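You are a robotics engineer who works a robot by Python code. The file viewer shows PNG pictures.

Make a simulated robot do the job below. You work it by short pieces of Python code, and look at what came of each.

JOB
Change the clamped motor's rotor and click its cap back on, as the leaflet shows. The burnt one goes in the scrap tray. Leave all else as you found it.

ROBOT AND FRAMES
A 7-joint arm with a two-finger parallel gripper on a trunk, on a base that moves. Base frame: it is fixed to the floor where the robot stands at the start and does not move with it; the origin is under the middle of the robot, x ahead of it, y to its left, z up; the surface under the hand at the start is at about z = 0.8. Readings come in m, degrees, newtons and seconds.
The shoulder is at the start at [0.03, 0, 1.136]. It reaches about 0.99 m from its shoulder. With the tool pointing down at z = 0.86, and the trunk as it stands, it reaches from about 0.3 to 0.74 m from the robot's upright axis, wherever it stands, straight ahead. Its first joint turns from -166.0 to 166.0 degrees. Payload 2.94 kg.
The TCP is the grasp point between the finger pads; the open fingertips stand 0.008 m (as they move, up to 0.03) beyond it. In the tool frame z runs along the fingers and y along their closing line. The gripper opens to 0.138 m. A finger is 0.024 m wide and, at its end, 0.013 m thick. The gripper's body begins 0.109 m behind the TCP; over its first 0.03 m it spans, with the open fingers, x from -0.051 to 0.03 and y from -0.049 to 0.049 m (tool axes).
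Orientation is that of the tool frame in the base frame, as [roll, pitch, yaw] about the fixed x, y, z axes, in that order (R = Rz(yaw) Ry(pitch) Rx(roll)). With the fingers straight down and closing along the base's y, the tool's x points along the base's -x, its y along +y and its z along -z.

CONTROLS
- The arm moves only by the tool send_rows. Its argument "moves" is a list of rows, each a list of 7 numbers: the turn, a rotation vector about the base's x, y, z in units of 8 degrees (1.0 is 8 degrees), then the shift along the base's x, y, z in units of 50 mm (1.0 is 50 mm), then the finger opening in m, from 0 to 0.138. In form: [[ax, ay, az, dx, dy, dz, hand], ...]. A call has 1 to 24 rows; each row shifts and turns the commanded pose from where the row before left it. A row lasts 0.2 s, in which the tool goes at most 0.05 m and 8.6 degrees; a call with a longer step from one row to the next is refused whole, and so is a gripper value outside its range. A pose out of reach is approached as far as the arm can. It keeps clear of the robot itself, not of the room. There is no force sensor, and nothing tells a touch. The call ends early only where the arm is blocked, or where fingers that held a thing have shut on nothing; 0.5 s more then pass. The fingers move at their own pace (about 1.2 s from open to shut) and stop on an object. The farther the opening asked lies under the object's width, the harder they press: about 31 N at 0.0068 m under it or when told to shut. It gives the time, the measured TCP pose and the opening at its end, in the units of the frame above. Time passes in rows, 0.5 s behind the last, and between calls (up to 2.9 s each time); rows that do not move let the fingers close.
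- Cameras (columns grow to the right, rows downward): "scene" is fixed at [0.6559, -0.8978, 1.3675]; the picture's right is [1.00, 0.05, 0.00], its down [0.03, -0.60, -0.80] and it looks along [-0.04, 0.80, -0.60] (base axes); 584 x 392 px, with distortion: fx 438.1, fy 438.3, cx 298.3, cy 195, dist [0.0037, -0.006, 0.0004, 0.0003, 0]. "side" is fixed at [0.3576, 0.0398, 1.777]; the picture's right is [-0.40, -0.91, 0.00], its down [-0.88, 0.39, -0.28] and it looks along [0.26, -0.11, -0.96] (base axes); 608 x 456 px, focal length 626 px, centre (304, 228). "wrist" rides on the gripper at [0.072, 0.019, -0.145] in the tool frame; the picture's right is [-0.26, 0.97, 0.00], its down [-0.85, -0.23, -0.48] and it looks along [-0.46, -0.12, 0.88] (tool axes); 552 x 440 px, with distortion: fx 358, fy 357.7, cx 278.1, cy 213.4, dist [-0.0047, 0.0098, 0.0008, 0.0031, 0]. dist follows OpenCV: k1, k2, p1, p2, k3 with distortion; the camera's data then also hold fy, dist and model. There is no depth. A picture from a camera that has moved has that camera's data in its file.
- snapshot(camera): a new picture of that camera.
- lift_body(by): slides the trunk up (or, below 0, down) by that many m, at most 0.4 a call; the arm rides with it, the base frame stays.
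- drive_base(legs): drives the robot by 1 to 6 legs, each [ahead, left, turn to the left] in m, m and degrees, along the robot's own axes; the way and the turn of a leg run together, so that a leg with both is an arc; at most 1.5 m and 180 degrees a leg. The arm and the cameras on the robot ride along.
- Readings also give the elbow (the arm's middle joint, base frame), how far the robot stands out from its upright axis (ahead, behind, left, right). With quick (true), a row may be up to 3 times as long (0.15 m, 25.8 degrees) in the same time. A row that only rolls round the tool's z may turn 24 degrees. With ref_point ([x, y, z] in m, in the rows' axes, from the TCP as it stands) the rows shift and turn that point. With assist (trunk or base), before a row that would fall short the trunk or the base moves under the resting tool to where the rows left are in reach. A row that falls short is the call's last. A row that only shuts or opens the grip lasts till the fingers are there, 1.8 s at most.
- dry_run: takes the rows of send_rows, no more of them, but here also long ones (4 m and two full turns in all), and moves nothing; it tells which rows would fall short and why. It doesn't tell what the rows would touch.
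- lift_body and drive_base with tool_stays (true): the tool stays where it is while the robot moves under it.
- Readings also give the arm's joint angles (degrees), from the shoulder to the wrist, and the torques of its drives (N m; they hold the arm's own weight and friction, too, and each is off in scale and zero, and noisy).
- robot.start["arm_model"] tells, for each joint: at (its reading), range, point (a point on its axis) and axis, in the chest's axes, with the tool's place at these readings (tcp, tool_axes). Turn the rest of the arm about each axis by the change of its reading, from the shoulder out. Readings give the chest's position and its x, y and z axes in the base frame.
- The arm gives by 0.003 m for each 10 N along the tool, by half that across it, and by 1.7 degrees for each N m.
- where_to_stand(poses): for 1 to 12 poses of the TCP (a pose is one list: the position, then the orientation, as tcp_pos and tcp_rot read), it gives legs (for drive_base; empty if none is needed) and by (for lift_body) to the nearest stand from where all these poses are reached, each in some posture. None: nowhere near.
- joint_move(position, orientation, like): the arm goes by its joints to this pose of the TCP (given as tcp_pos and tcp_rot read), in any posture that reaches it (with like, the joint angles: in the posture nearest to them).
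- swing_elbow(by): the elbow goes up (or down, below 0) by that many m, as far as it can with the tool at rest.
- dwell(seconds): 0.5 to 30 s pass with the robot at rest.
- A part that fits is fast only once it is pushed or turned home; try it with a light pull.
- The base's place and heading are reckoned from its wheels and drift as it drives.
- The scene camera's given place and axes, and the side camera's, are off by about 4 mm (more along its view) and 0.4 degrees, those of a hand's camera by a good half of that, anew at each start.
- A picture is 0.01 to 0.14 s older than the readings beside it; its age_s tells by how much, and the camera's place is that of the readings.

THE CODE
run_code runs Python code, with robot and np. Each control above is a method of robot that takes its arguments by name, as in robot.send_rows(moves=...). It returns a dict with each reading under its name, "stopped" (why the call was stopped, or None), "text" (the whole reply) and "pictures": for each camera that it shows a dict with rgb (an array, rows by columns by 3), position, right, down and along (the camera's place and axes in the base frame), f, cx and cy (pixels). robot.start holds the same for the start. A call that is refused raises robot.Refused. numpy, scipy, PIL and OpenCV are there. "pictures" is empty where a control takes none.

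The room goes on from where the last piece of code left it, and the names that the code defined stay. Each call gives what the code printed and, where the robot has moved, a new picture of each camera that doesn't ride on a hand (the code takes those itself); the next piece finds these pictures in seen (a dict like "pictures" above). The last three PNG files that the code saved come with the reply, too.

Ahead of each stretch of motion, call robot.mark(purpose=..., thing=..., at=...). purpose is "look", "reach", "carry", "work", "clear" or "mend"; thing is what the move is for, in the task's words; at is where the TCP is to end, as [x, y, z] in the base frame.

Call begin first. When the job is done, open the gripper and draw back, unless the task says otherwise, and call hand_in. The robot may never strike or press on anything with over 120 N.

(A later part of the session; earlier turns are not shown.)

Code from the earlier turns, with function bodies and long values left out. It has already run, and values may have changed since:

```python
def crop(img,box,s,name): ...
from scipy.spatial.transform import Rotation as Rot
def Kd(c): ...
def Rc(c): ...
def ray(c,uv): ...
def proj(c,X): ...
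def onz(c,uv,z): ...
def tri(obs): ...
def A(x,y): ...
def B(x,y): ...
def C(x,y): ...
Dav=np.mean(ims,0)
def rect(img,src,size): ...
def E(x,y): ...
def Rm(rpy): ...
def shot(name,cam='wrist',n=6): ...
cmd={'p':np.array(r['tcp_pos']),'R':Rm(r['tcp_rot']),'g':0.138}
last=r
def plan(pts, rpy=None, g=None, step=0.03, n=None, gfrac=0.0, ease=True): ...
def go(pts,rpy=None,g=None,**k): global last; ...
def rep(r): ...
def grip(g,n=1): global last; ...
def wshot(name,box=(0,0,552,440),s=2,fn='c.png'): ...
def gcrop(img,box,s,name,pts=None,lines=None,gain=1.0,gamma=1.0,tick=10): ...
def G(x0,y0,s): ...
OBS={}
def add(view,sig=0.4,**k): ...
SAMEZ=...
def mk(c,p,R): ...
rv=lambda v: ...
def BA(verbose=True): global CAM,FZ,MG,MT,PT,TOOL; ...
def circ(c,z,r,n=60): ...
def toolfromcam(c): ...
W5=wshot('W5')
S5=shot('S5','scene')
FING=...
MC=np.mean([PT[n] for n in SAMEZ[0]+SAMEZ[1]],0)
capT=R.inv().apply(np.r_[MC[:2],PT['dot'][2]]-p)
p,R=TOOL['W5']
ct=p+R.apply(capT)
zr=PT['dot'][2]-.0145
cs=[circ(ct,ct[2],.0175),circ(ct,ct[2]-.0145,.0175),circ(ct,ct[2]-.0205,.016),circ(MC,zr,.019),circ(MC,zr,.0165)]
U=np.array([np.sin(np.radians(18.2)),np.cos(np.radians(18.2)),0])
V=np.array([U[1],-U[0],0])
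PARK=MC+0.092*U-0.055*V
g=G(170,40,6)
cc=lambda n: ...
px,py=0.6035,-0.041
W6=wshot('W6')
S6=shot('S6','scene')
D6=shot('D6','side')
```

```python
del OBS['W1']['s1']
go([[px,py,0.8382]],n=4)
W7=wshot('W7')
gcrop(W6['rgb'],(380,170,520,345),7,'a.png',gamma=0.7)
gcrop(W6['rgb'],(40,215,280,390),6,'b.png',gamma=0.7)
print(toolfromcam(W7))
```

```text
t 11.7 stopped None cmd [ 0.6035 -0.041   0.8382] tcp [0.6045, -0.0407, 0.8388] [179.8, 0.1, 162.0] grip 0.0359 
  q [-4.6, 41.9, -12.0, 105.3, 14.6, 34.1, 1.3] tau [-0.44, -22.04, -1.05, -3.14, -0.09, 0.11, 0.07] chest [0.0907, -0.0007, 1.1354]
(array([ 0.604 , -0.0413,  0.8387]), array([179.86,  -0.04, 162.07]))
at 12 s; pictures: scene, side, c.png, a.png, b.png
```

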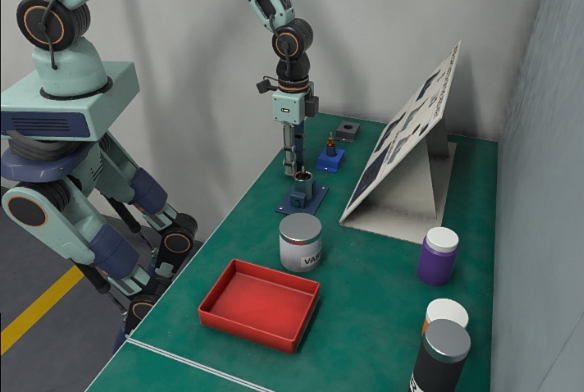

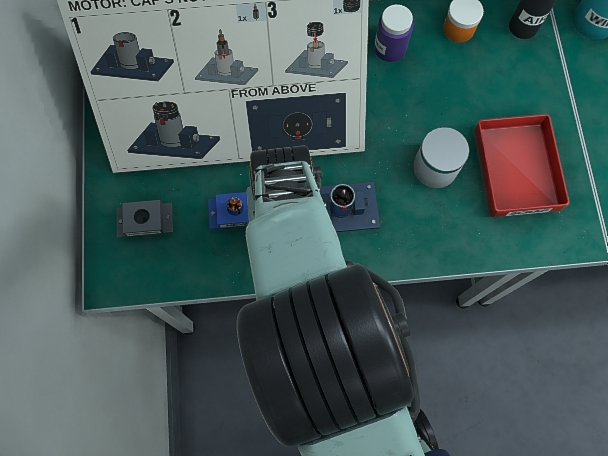

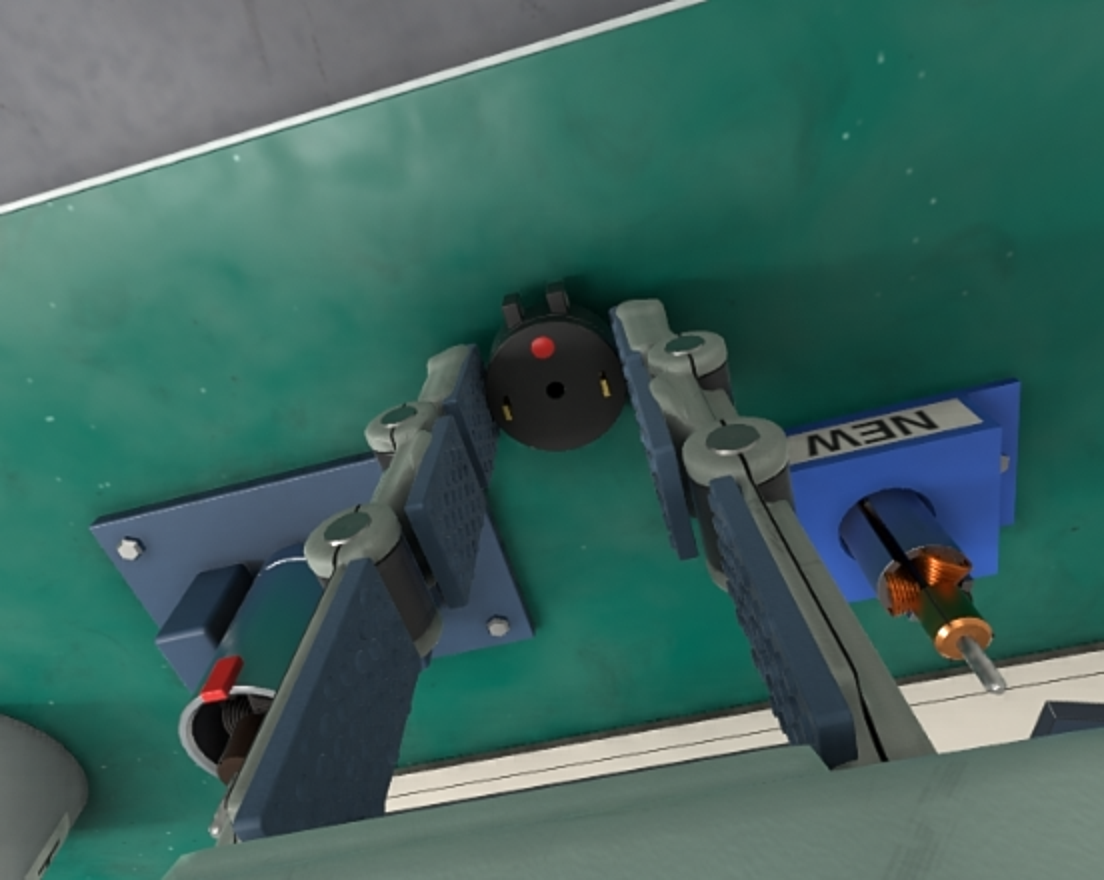

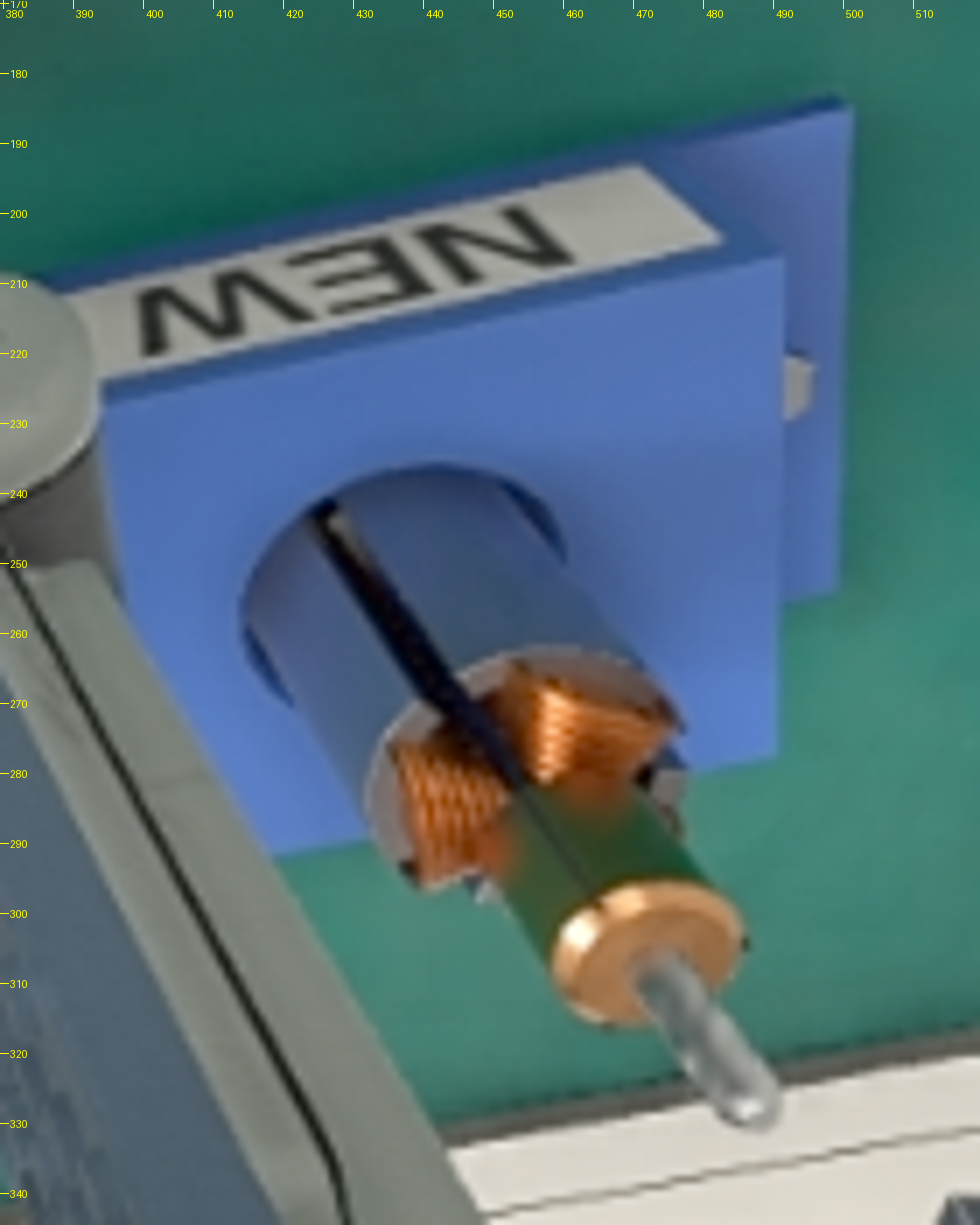

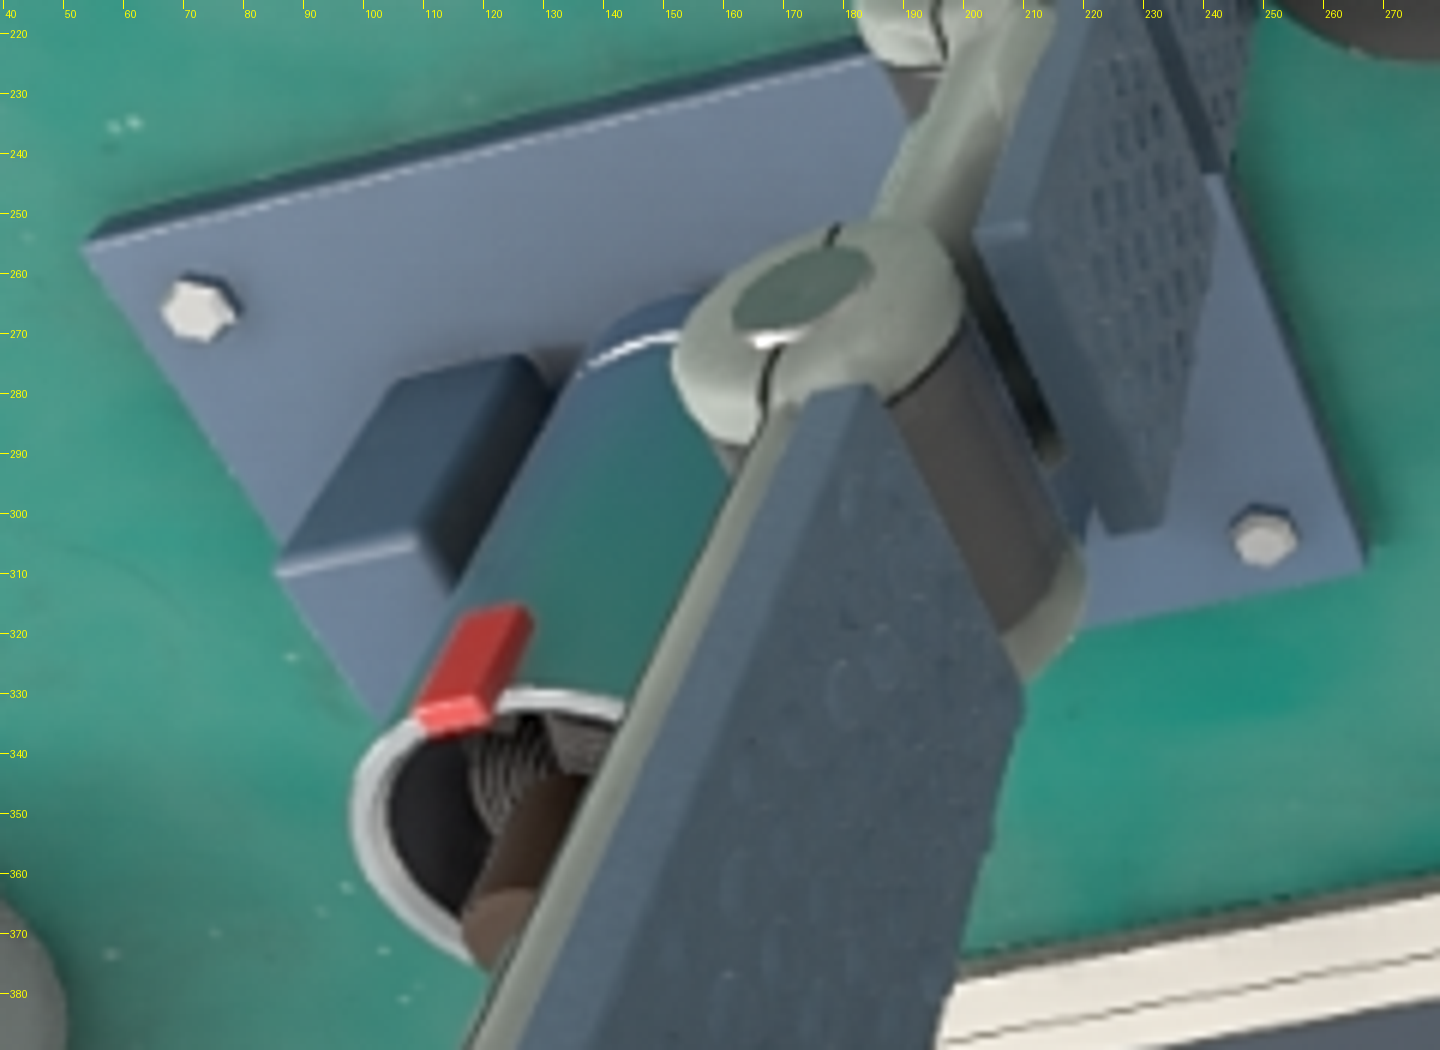

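```python
g=G(40,215,6); add('W6',bNR=g(198,312),bFL=g(1264,540),pNR=g(80,249),pFL=g(1366,570),s1=g(135,123),key=g(452,716))
g=G(380,170,7); add('W6',kNL=g(784,258),kFL=g(777,755),ncom=g(652,956),ntip=g(750,1104))
g=G(170,40,6); add('W5',key=g(590,484))
g=G(420,20,9); add('W2',0.7,ncom=g(1137,604))
g=G(290,160,10); add('side',s1=g(865,745),otip=g(542,299))
add('W7',bNR=C(128,550),bFL=C(498,627),pNR=C(90,526),pFL=C(532,637),kNL=C(1003,428),kFL=C(998,573),ntip=C(995,687),ncom=C(964,639),otip=C(215,831))
BA()
for n in ('dot','key','otip','ntip','ncom','kNR','pNR','s1'): print(n,PT[n])
MC=np.mean([PT[n] for n in SAMEZ[0]+SAMEZ[1]],0);print(MC)
KC=np.mean([PT[n] for n in SAMEZ[2]],0);print(KC)
nc=PT['ncom']
cs=[circ(nc,nc[2]-.0005,.0062),circ(nc,nc[2]-.02,.0112),circ(KC,KC[2],.0125),circ(nc,KC[2],.0112),circ(nc,PT['ntip'][2],.0016,12)]
gcrop(W7['rgb'],(395,220,520,360),8,'a.png',gamma=0.7,pts=np.vstack([proj(CAM['W7'],c) for c in cs]))
gcrop(W5['rgb'],(470,45,552,125),10,'c.png',gamma=0.7,pts=np.vstack([proj(CAM['W5'],c) for c in cs]))
zr=PT['dot'][2]-.015
zc=PT['otip'][2]-(PT['ntip'][2]-nc[2]);print(zr,zc)
cs=[circ(MC,zr,.019),circ(MC,zc,.0062)]
gcrop(W7['rgb'],(70,315,170,430),10,'b.png',gamma=0.6,pts=np.vstack([proj(CAM['W7'],c) for c in cs]))
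```

```text
cost 96.21833348946693 486 173
(array([-0.1251,  1.1246,  0.709 , -0.2087,  0.2626,  0.0772]), array([-1.5055,  0.7217,  2.1795,  0.0495,  0.204 , -0.336 ]), array([-0.1505, -0.1551,  0.4729, -0.053 ,  0.1108,  0.0489]), np.float64(11.657957339782259), np.float64(33.21715272853588), {'138': array([8.3, 1. , 2. ]), '36': array([29.9, -0. ,  2.8]), '46': array([29.1,  0.7,  3.3]), '60': array([28.3,  0.5,  3.2])})
W2 rms 0.21 {}
W1 rms 0.18 {}
W0 rms 0.22 {}
scene rms 0.31 {}
side rms 0.29 {'s1': array([-1.5,  0. ])}
W3 rms 0.17 {}
W4 rms 0.19 {}
W5 rms 0.3 {'kNR': array([-0.4,  1.2])}
W6 rms 0.18 {}
W7 rms 0.29 {}
fing rms 0.56 {2: array([-0.2, -1.1]), 3: array([-0.2,  1.1]), 5: array([-0.8, -1.2]), 7: array([ 0.4, -1.6]), 10: array([1., 1.])}
W2 [ 0.6294 -0.1481  0.955 ] [-179.73   -0.38  161.63]
W1 [ 0.5541 -0.2162  1.0047] [-179.94   -0.04  179.8 ]
W0 [ 0.4639 -0.215   1.0049] [-179.96   -0.05  179.83]
W3 [ 0.6273 -0.1451  0.897 ] [-179.94    0.08  161.58]
W4 [ 0.6272 -0.1457  0.898 ] [-179.85   -0.1   161.57]
W5 [ 0.6295 -0.1463  0.9489] [-179.91    0.07  161.59]
W6 [ 0.6038 -0.0413  0.8478] [179.77  -0.03 162.04]
W7 [ 0.6047 -0.0413  0.8388] [179.92  -0.01 162.07]
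dot [ 0.6172 -0.1425  0.879 ]
key [ 0.6095 -0.1398  0.8659]
otip [ 0.6287 -0.1465  0.8861]
ntip [0.687  0.0114 0.8799]
ncom [0.688  0.0118 0.8661]
kNR [ 0.6584 -0.0083  0.8208]
pNR [ 0.5722 -0.1904  0.8043]
s1 [ 0.5655 -0.1791  0.7983]
[ 0.6284 -0.1463  0.8057]
[0.6917 0.0122 0.8208]
0.8640133845347244 0.872313638598598
at 12 s; pictures: a.png, c.png, b.png
```

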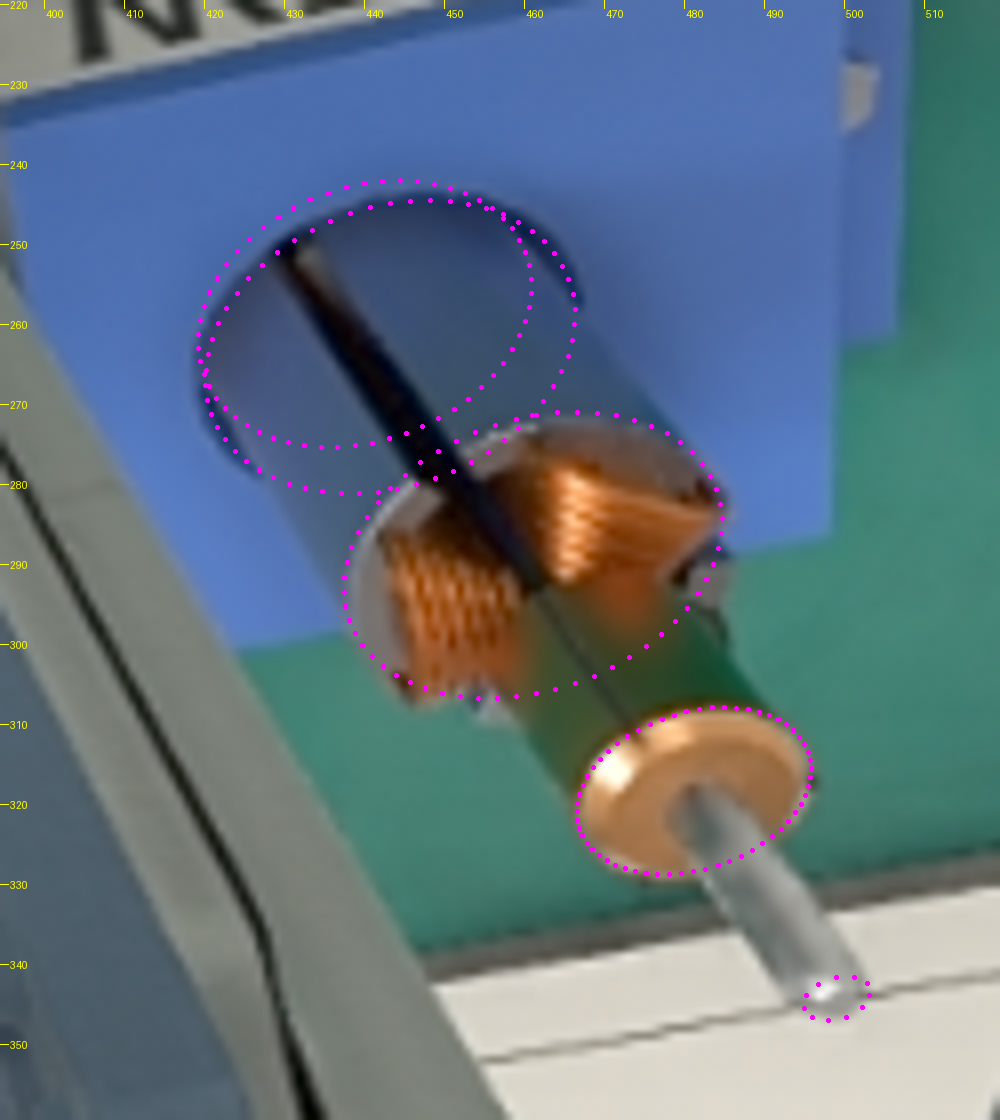

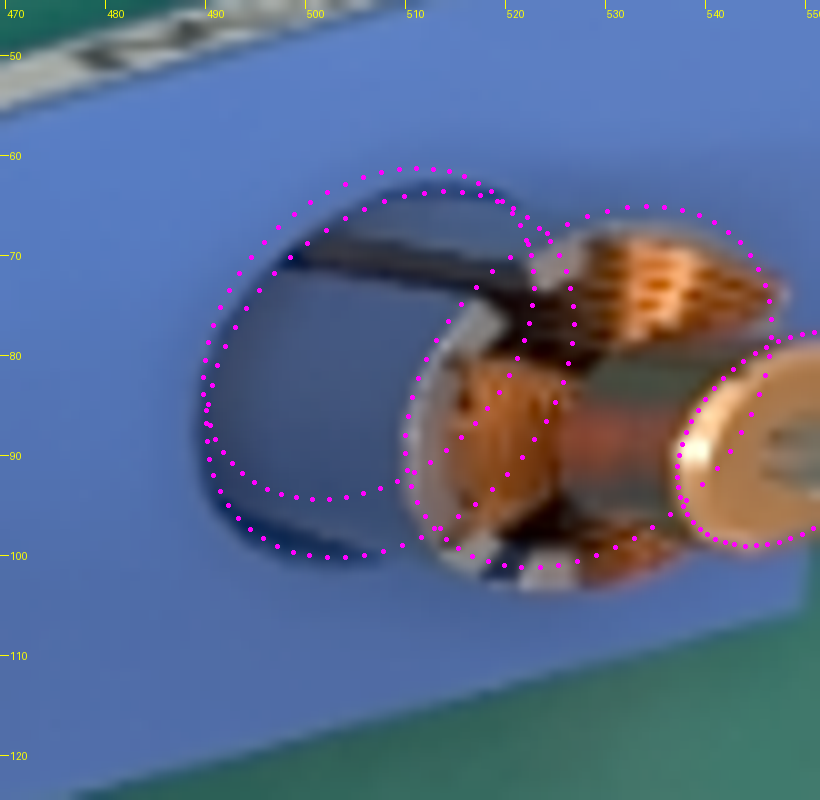

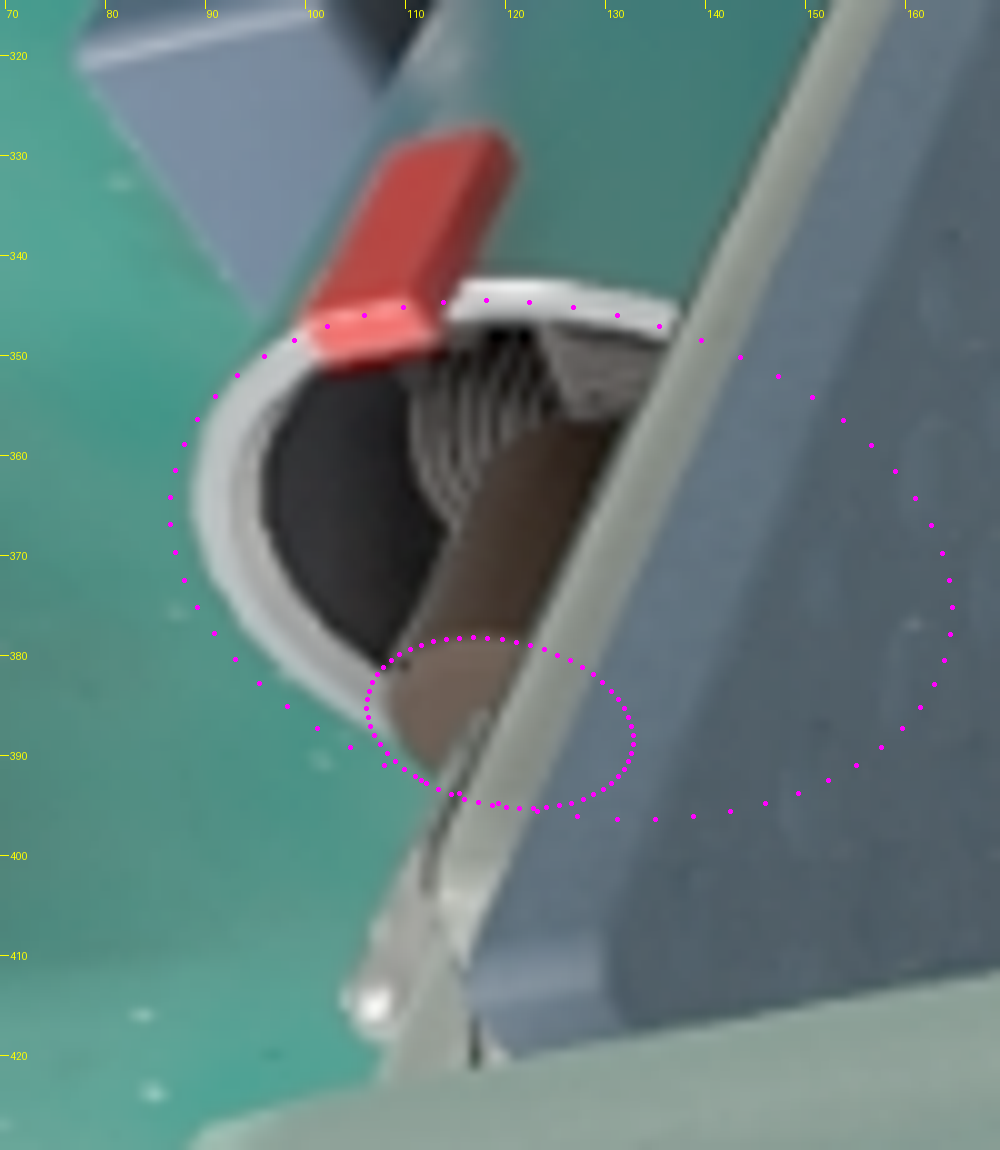

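```python
def path(segs,rpy=None,gs=None,step=0.028,n=None,rotspan=(0,1),end=1.0):
    # segs: list of Bezier control lists joined end to end; gs: [(fraction, opening)]
    from math import comb
    p=cmd['p'];cur=[];ts=np.linspace(0,1,200)
    for sg in segs:
        pts=[p]+[np.array(q,float) for q in sg];m=len(pts)-1
        cur.append(sum(comb(m,i)*((1-ts)**(m-i)*ts**i)[:,None]*pts[i] for i in range(m+1)));p=pts[-1]
    cur=np.vstack(cur);s=np.r_[0,np.cumsum(np.linalg.norm(np.diff(cur,axis=0),axis=1))];L=s[-1]
    Rt=cmd['R'] if rpy is None else (rpy if isinstance(rpy,Rot) else Rm(rpy))
    r_=(Rt*cmd['R'].inv()).as_rotvec(degrees=True)
    if n is None: n=int(min(24,np.ceil(1.875*L/step)))
    t=np.linspace(0,1,n+1);u=.5*(10*t**3-15*t**4+6*t**5)+.5*(3*t**2-2*t**3)
    w=np.clip((u-rotspan[0])/(rotspan[1]-rotspan[0]),0,1)
    Q=np.array([np.interp(u*L,s,cur[:,i]) for i in range(3)]).T
    rows=[];g=cmd['g']
    for i in range(n):
        for fr,gg in (gs or []):
            if u[i]>=fr: g=gg
        rows.append([float(x) for x in list(r_*(w[i+1]-w[i])/8)+list((Q[i+1]-Q[i])/.05)+[g]])
    return dict(rows=rows,Q=Q,p=p,R=Rt,g=g)
def run(pl):
    global last
    r=robot.send_rows(moves=pl['rows']);cmd.update(p=pl['p'],R=pl['R'],g=pl['g']);last=r;rep(r);return r
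mx,my=0.6288,-0.1465
robot.mark(purpose='clear',thing="motor's cap",at=[px,py,0.8382])
grip(0.048)
W8=wshot('W8',fn='a.png')
pl=path([[[px,py,0.875]],[[px,py,0.965],[mx,my,0.975],[mx,my,0.925]],[[mx,my,0.896]]],gs=[(0.35,0.028)],step=0.032)
print(np.c_[(pl['Q']-MC)@U,(pl['Q']-MC)@V,pl['Q'][:,2]-.03])
ok=all(q[2]-.03>0.897 for q in pl['Q'] if 0.004<(q-MC)@U<0.065)
print(ok)
if ok:
    robot.mark(purpose='reach',thing="burnt rotor",at=[mx,my,0.896])
    run(pl)
    W9=wshot('W9')
    gcrop(W9['rgb'],(170,40,400,260),6,'a.png',gamma=0.6)
    S9=shot('S9','scene');gcrop(S9['rgb'],(275,135,335,205),14,'b.png',gamma=0.7)
    print(toolfromcam(W9))
```

```text
t 12.3 stopped None cmd [ 0.6035 -0.041   0.8382] tcp [0.6048, -0.0402, 0.8382] [179.8, 0.1, 162.0] grip 0.0473 
  q [-4.8, 41.9, -12.0, 105.3, 14.6, 34.1, 1.4] tau [0.07, -22.83, -0.99, -2.95, 0.0, 0.06, 0.08] chest [0.0907, -0.0007, 1.1354]
[[ 0.0923 -0.0566  0.8082]
 [ 0.0923 -0.0566  0.8103]
 [ 0.0923 -0.0566  0.8176]
 [ 0.0923 -0.0566  0.8306]
 [ 0.0922 -0.0565  0.8491]
 [ 0.0891 -0.0546  0.8721]
 [ 0.0791 -0.0484  0.8959]
 [ 0.0612 -0.0374  0.9149]
 [ 0.0386 -0.0234  0.9243]
 [ 0.0162 -0.0096  0.9218]
 [ 0.0019 -0.0008  0.9066]
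 [-0.0001  0.0004  0.8884]
 [-0.0001  0.0004  0.8754]
 [-0.0001  0.0004  0.8681]
 [-0.0001  0.0004  0.866 ]]
True
t 15.4 stopped None cmd [ 0.6288 -0.1465  0.896 ] tcp [0.6302, -0.1456, 0.8963] [179.8, 0.2, 162.1] grip 0.0279 
  q [4.6, 40.4, -15.6, 95.4, 14.4, 45.9, -8.9] tau [0.24, -23.92, -1.53, -3.71, -0.01, -0.02, 0.06] chest [0.0908, -0.0007, 1.1349]
(array([ 0.6289, -0.1459,  0.8969]), array([179.83,   0.16, 162.02]))
at 15 s; pictures: scene, side, c.png, a.png, b.png
```

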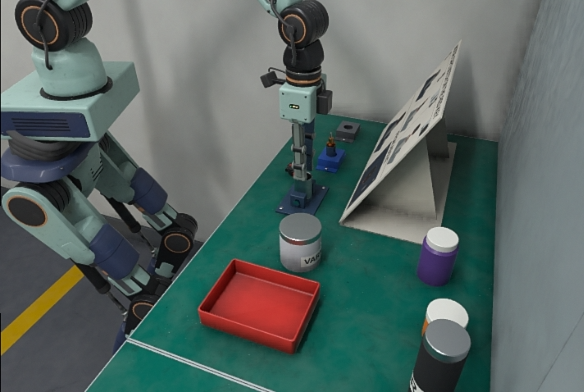

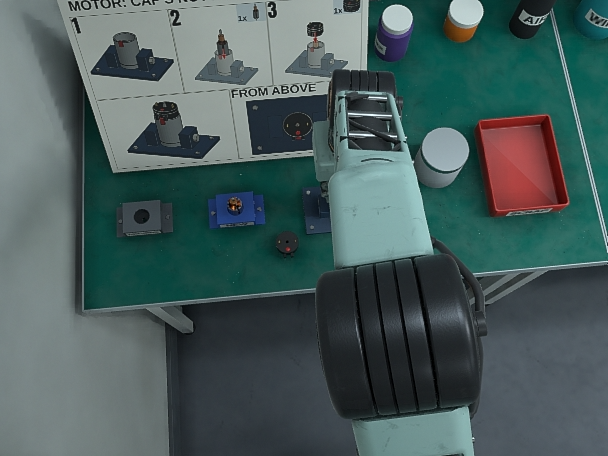

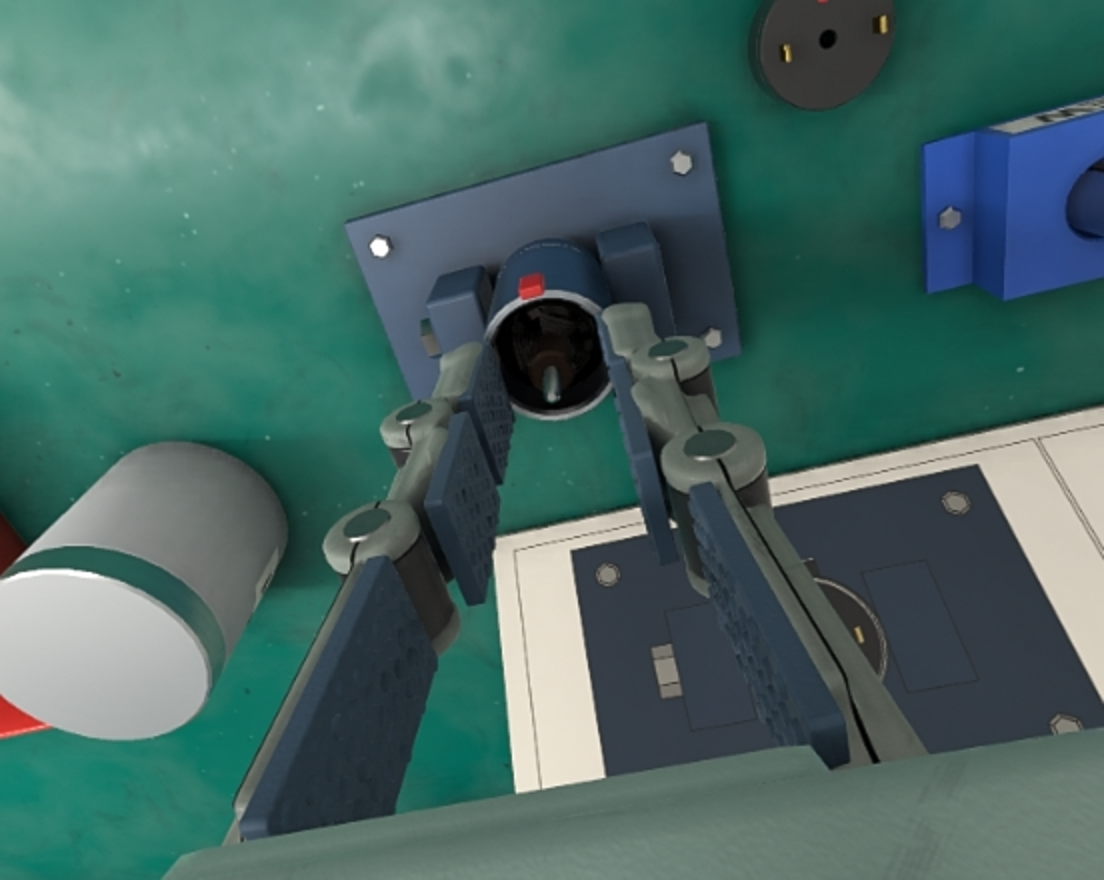

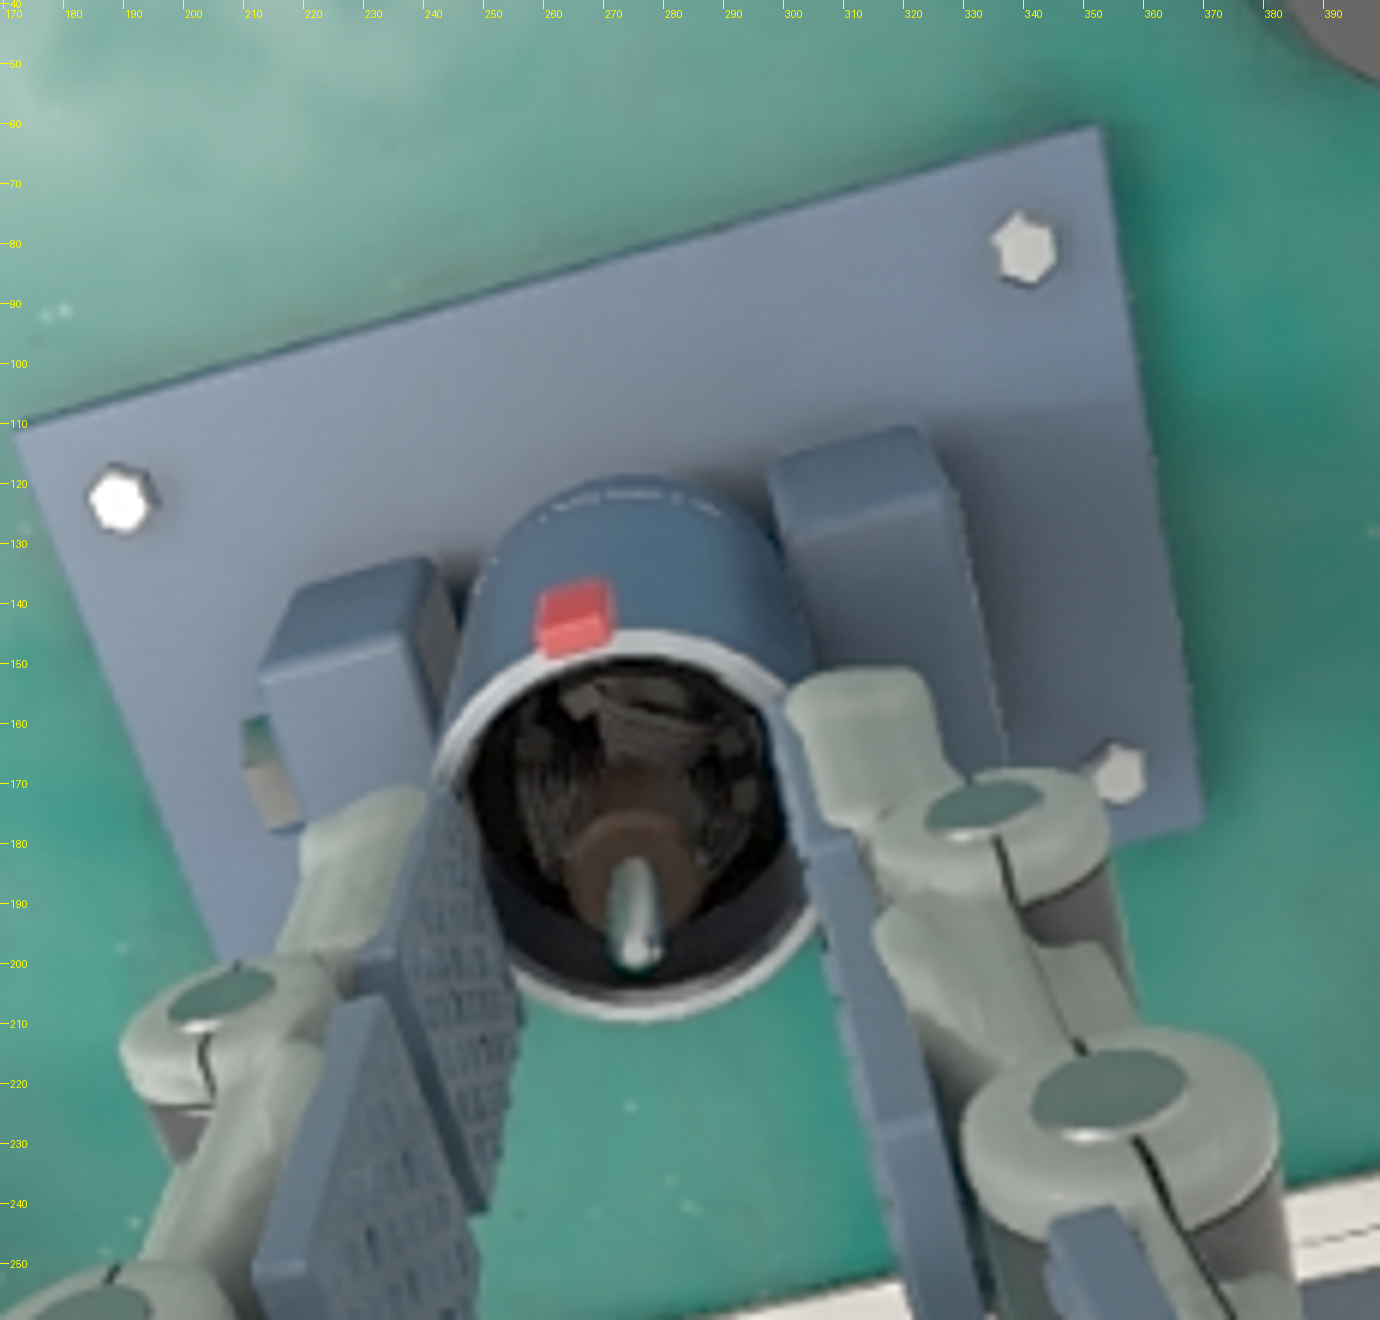

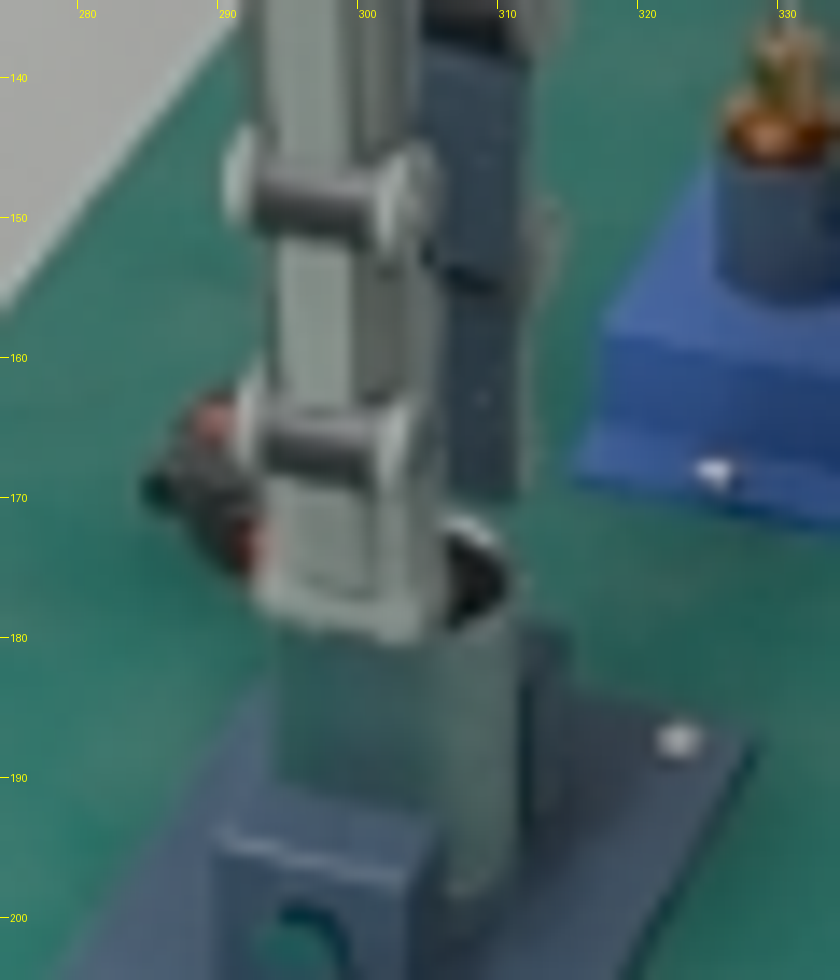

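```python
g=G(170,40,6)
add('W9',bNR=g(119,502),bNL=g(1025,250),bFL=g(1118,775),pNR=g(10,435),pNL=g(1100,128),pFL=g(1207,822),otip=g(636,948),s1=g(65,311),key=g(577,635),bb=C(949,218),lb=C(607.5,574.5),kFR=C(1003.5,299.5),s2=C(1020,369))
add('W9',chole=C(828,38))
FING+=[(g(459,783),.0279,1,-1,'t28'),(g(402,952),.0279,1,-1,'u28'),(g(490,1214),.0279,-1,-1,'u28'),(g(527,1014),.0279,-1,-1,'t28'),(g(758,700),.0279,1,1,'t28'),(g(807,853),.0279,1,1,'u28')]
BA()
MC=np.mean([PT[n] for n in SAMEZ[0]+SAMEZ[1]],0);print(MC,PT['otip'],PT['key'],PT['dot'])
cs=[circ(MC,.8628,.019),circ(MC,.8628,.0165),circ(MC,.872,.006)]
gcrop(W9['rgb'],(225,115,325,225),10,'a.png',gamma=0.5,pts=np.vstack([proj(CAM['W9'],c) for c in cs]))
p,R=TOOL['W9'];print('comm top in tool',R.inv().apply(np.r_[MC[:2],.872]-p))
TR=[onz(CAM['side'],q,0.835) for q in[(478,121),(549,115),(570,204),(493,212)]];print(TR,np.mean(TR,0))
print('tin',tri([(CAM['scene'],B(252,1035)),(CAM['W0'],C(441,627)),(CAM['side'],(445,150)),(CAM['W1'],C(376,484))]))
```

```text
cost 101.1042607506887 538 182
(array([ 0.1138,  1.0876,  0.1316, -0.2777,  0.3168,  0.017 ]), array([-0.1255, -0.7895,  1.5306,  0.1867,  0.1082, -0.1242]), array([ 0.1281, -0.362 , -0.9221, -0.0481,  0.1323,  0.1098]), np.float64(11.695166123806061), np.float64(33.38698774384129), {'138': array([8.4, 1.5, 2. ]), '28': array([29.8, -0.6,  3.2]), '36': array([30.2,  0.1,  2.8]), '46': array([29.3,  0.8,  3.3]), '60': array([28.3,  0.6,  3.2])})
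W2 rms 0.19 {}
W1 rms 0.19 {}
W0 rms 0.2 {}
scene rms 0.3 {}
side rms 0.29 {'s1': array([-1.5,  0. ])}
W3 rms 0.19 {}
W4 rms 0.19 {}
W5 rms 0.29 {'kNR': array([-0.4,  1.2])}
W6 rms 0.18 {}
W7 rms 0.3 {}
W9 rms 0.15 {}
fing rms 0.54 {2: array([-0.2, -1. ]), 3: array([-0.2,  1.2]), 5: array([-0.8, -1.1]), 7: array([ 0.3, -1.5]), 10: array([0.9, 1. ]), 18: array([0.6, 0.9])}
W2 [ 0.6292 -0.1479  0.9549] [-179.72   -0.38  161.64]
W1 [ 0.5541 -0.216   1.0046] [-179.95   -0.02  179.8 ]
W0 [ 0.464  -0.2148  1.0049] [-179.97   -0.04  179.81]
W3 [ 0.6272 -0.1448  0.8968] [-179.95    0.07  161.59]
W4 [ 0.627  -0.1455  0.8978] [-179.85   -0.1   161.58]
W5 [ 0.6294 -0.1461  0.9487] [-179.9     0.06  161.61]
W6 [ 0.6036 -0.0411  0.8479] [179.77  -0.04 162.04]
W7 [ 0.6045 -0.0411  0.8388] [179.91  -0.02 162.06]
W9 [ 0.6292 -0.1459  0.897 ] [179.77   0.15 162.06]
[ 0.628  -0.1457  0.8063] [ 0.6282 -0.146   0.8866] [ 0.6091 -0.1392  0.8665] [ 0.6167 -0.142   0.8796]
comm top in tool [ 0.0013 -0.0003  0.025 ]
[array([ 0.6639, -0.4104,  0.835 ]), array([ 0.6264, -0.5232,  0.835 ]), array([ 0.4777, -0.4756,  0.835 ]), array([ 0.515 , -0.3573,  0.835 ])] [ 0.5707 -0.4416  0.835 ]
tin (array([ 0.6294, -0.321 ,  0.8742]), [array([-0.5,  0.1]), array([-0.1, -0.1]), array([-0.4, -0.8]), array([ 0. , -0.4])])
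at 15 s; pictures: a.png
```

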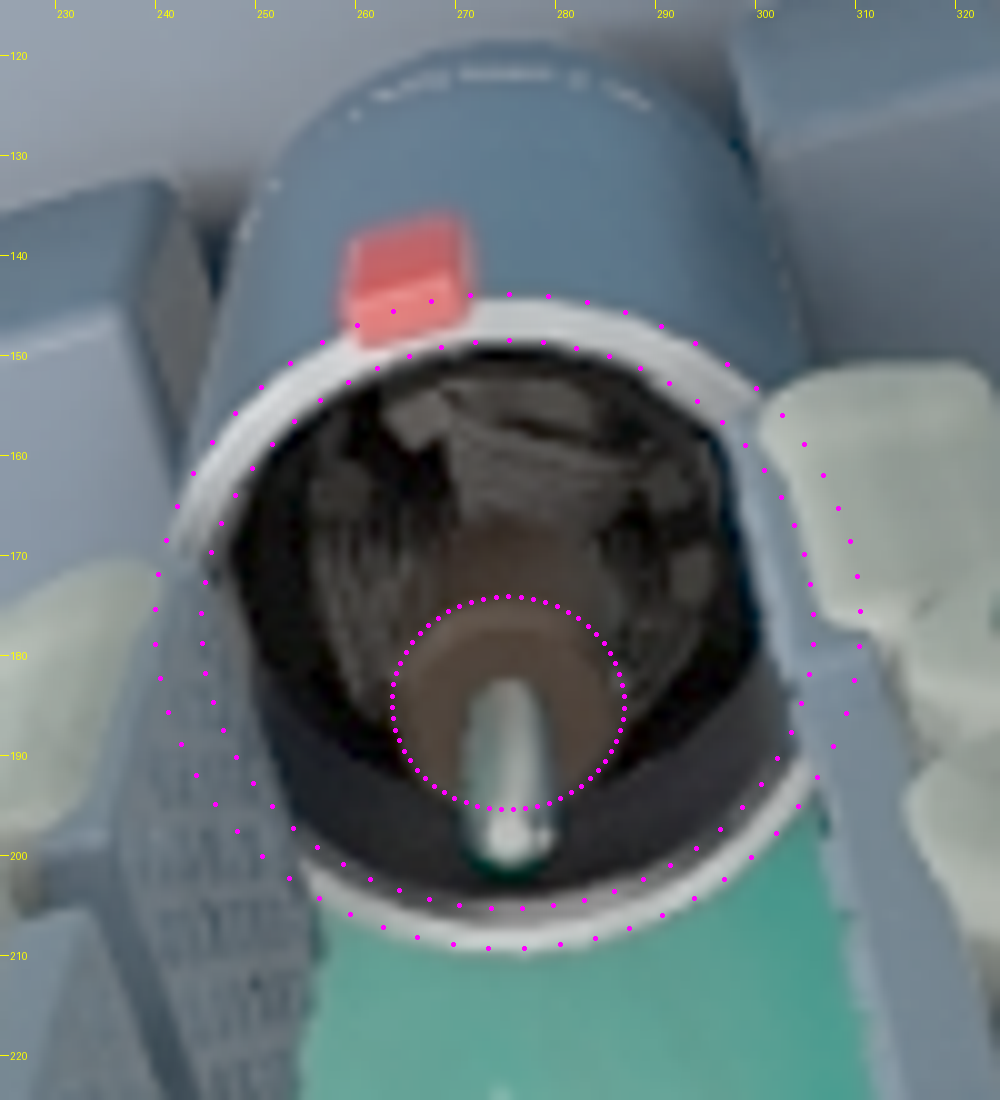

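```python
go([[0.6280,-0.1463,0.8945]],g=0.004,n=3)
W10=wshot('W10')
gcrop(W10['rgb'],(170,40,400,260),6,'a.png',gamma=0.6)
S10=shot('S10','scene');gcrop(S10['rgb'],(275,135,335,205),14,'b.png',gamma=0.7)
print(toolfromcam(W10))
```

```text
t 16.6 stopped None cmd [ 0.628  -0.1463  0.8945] tcp [0.63, -0.1455, 0.8963] [179.7, 0.3, 162.1] grip 0.0119 
  q [4.6, 40.4, -15.6, 95.5, 14.4, 45.8, -9.0] tau [0.79, -20.63, -0.88, -2.58, -0.14, 0.14, 0.03] chest [0.0905, -0.0006, 1.135]
(array([ 0.6286, -0.1467,  0.8973]), array([179.76,   0.32, 162.11]))
at 17 s; pictures: scene, side, c.png, a.png, b.png
```

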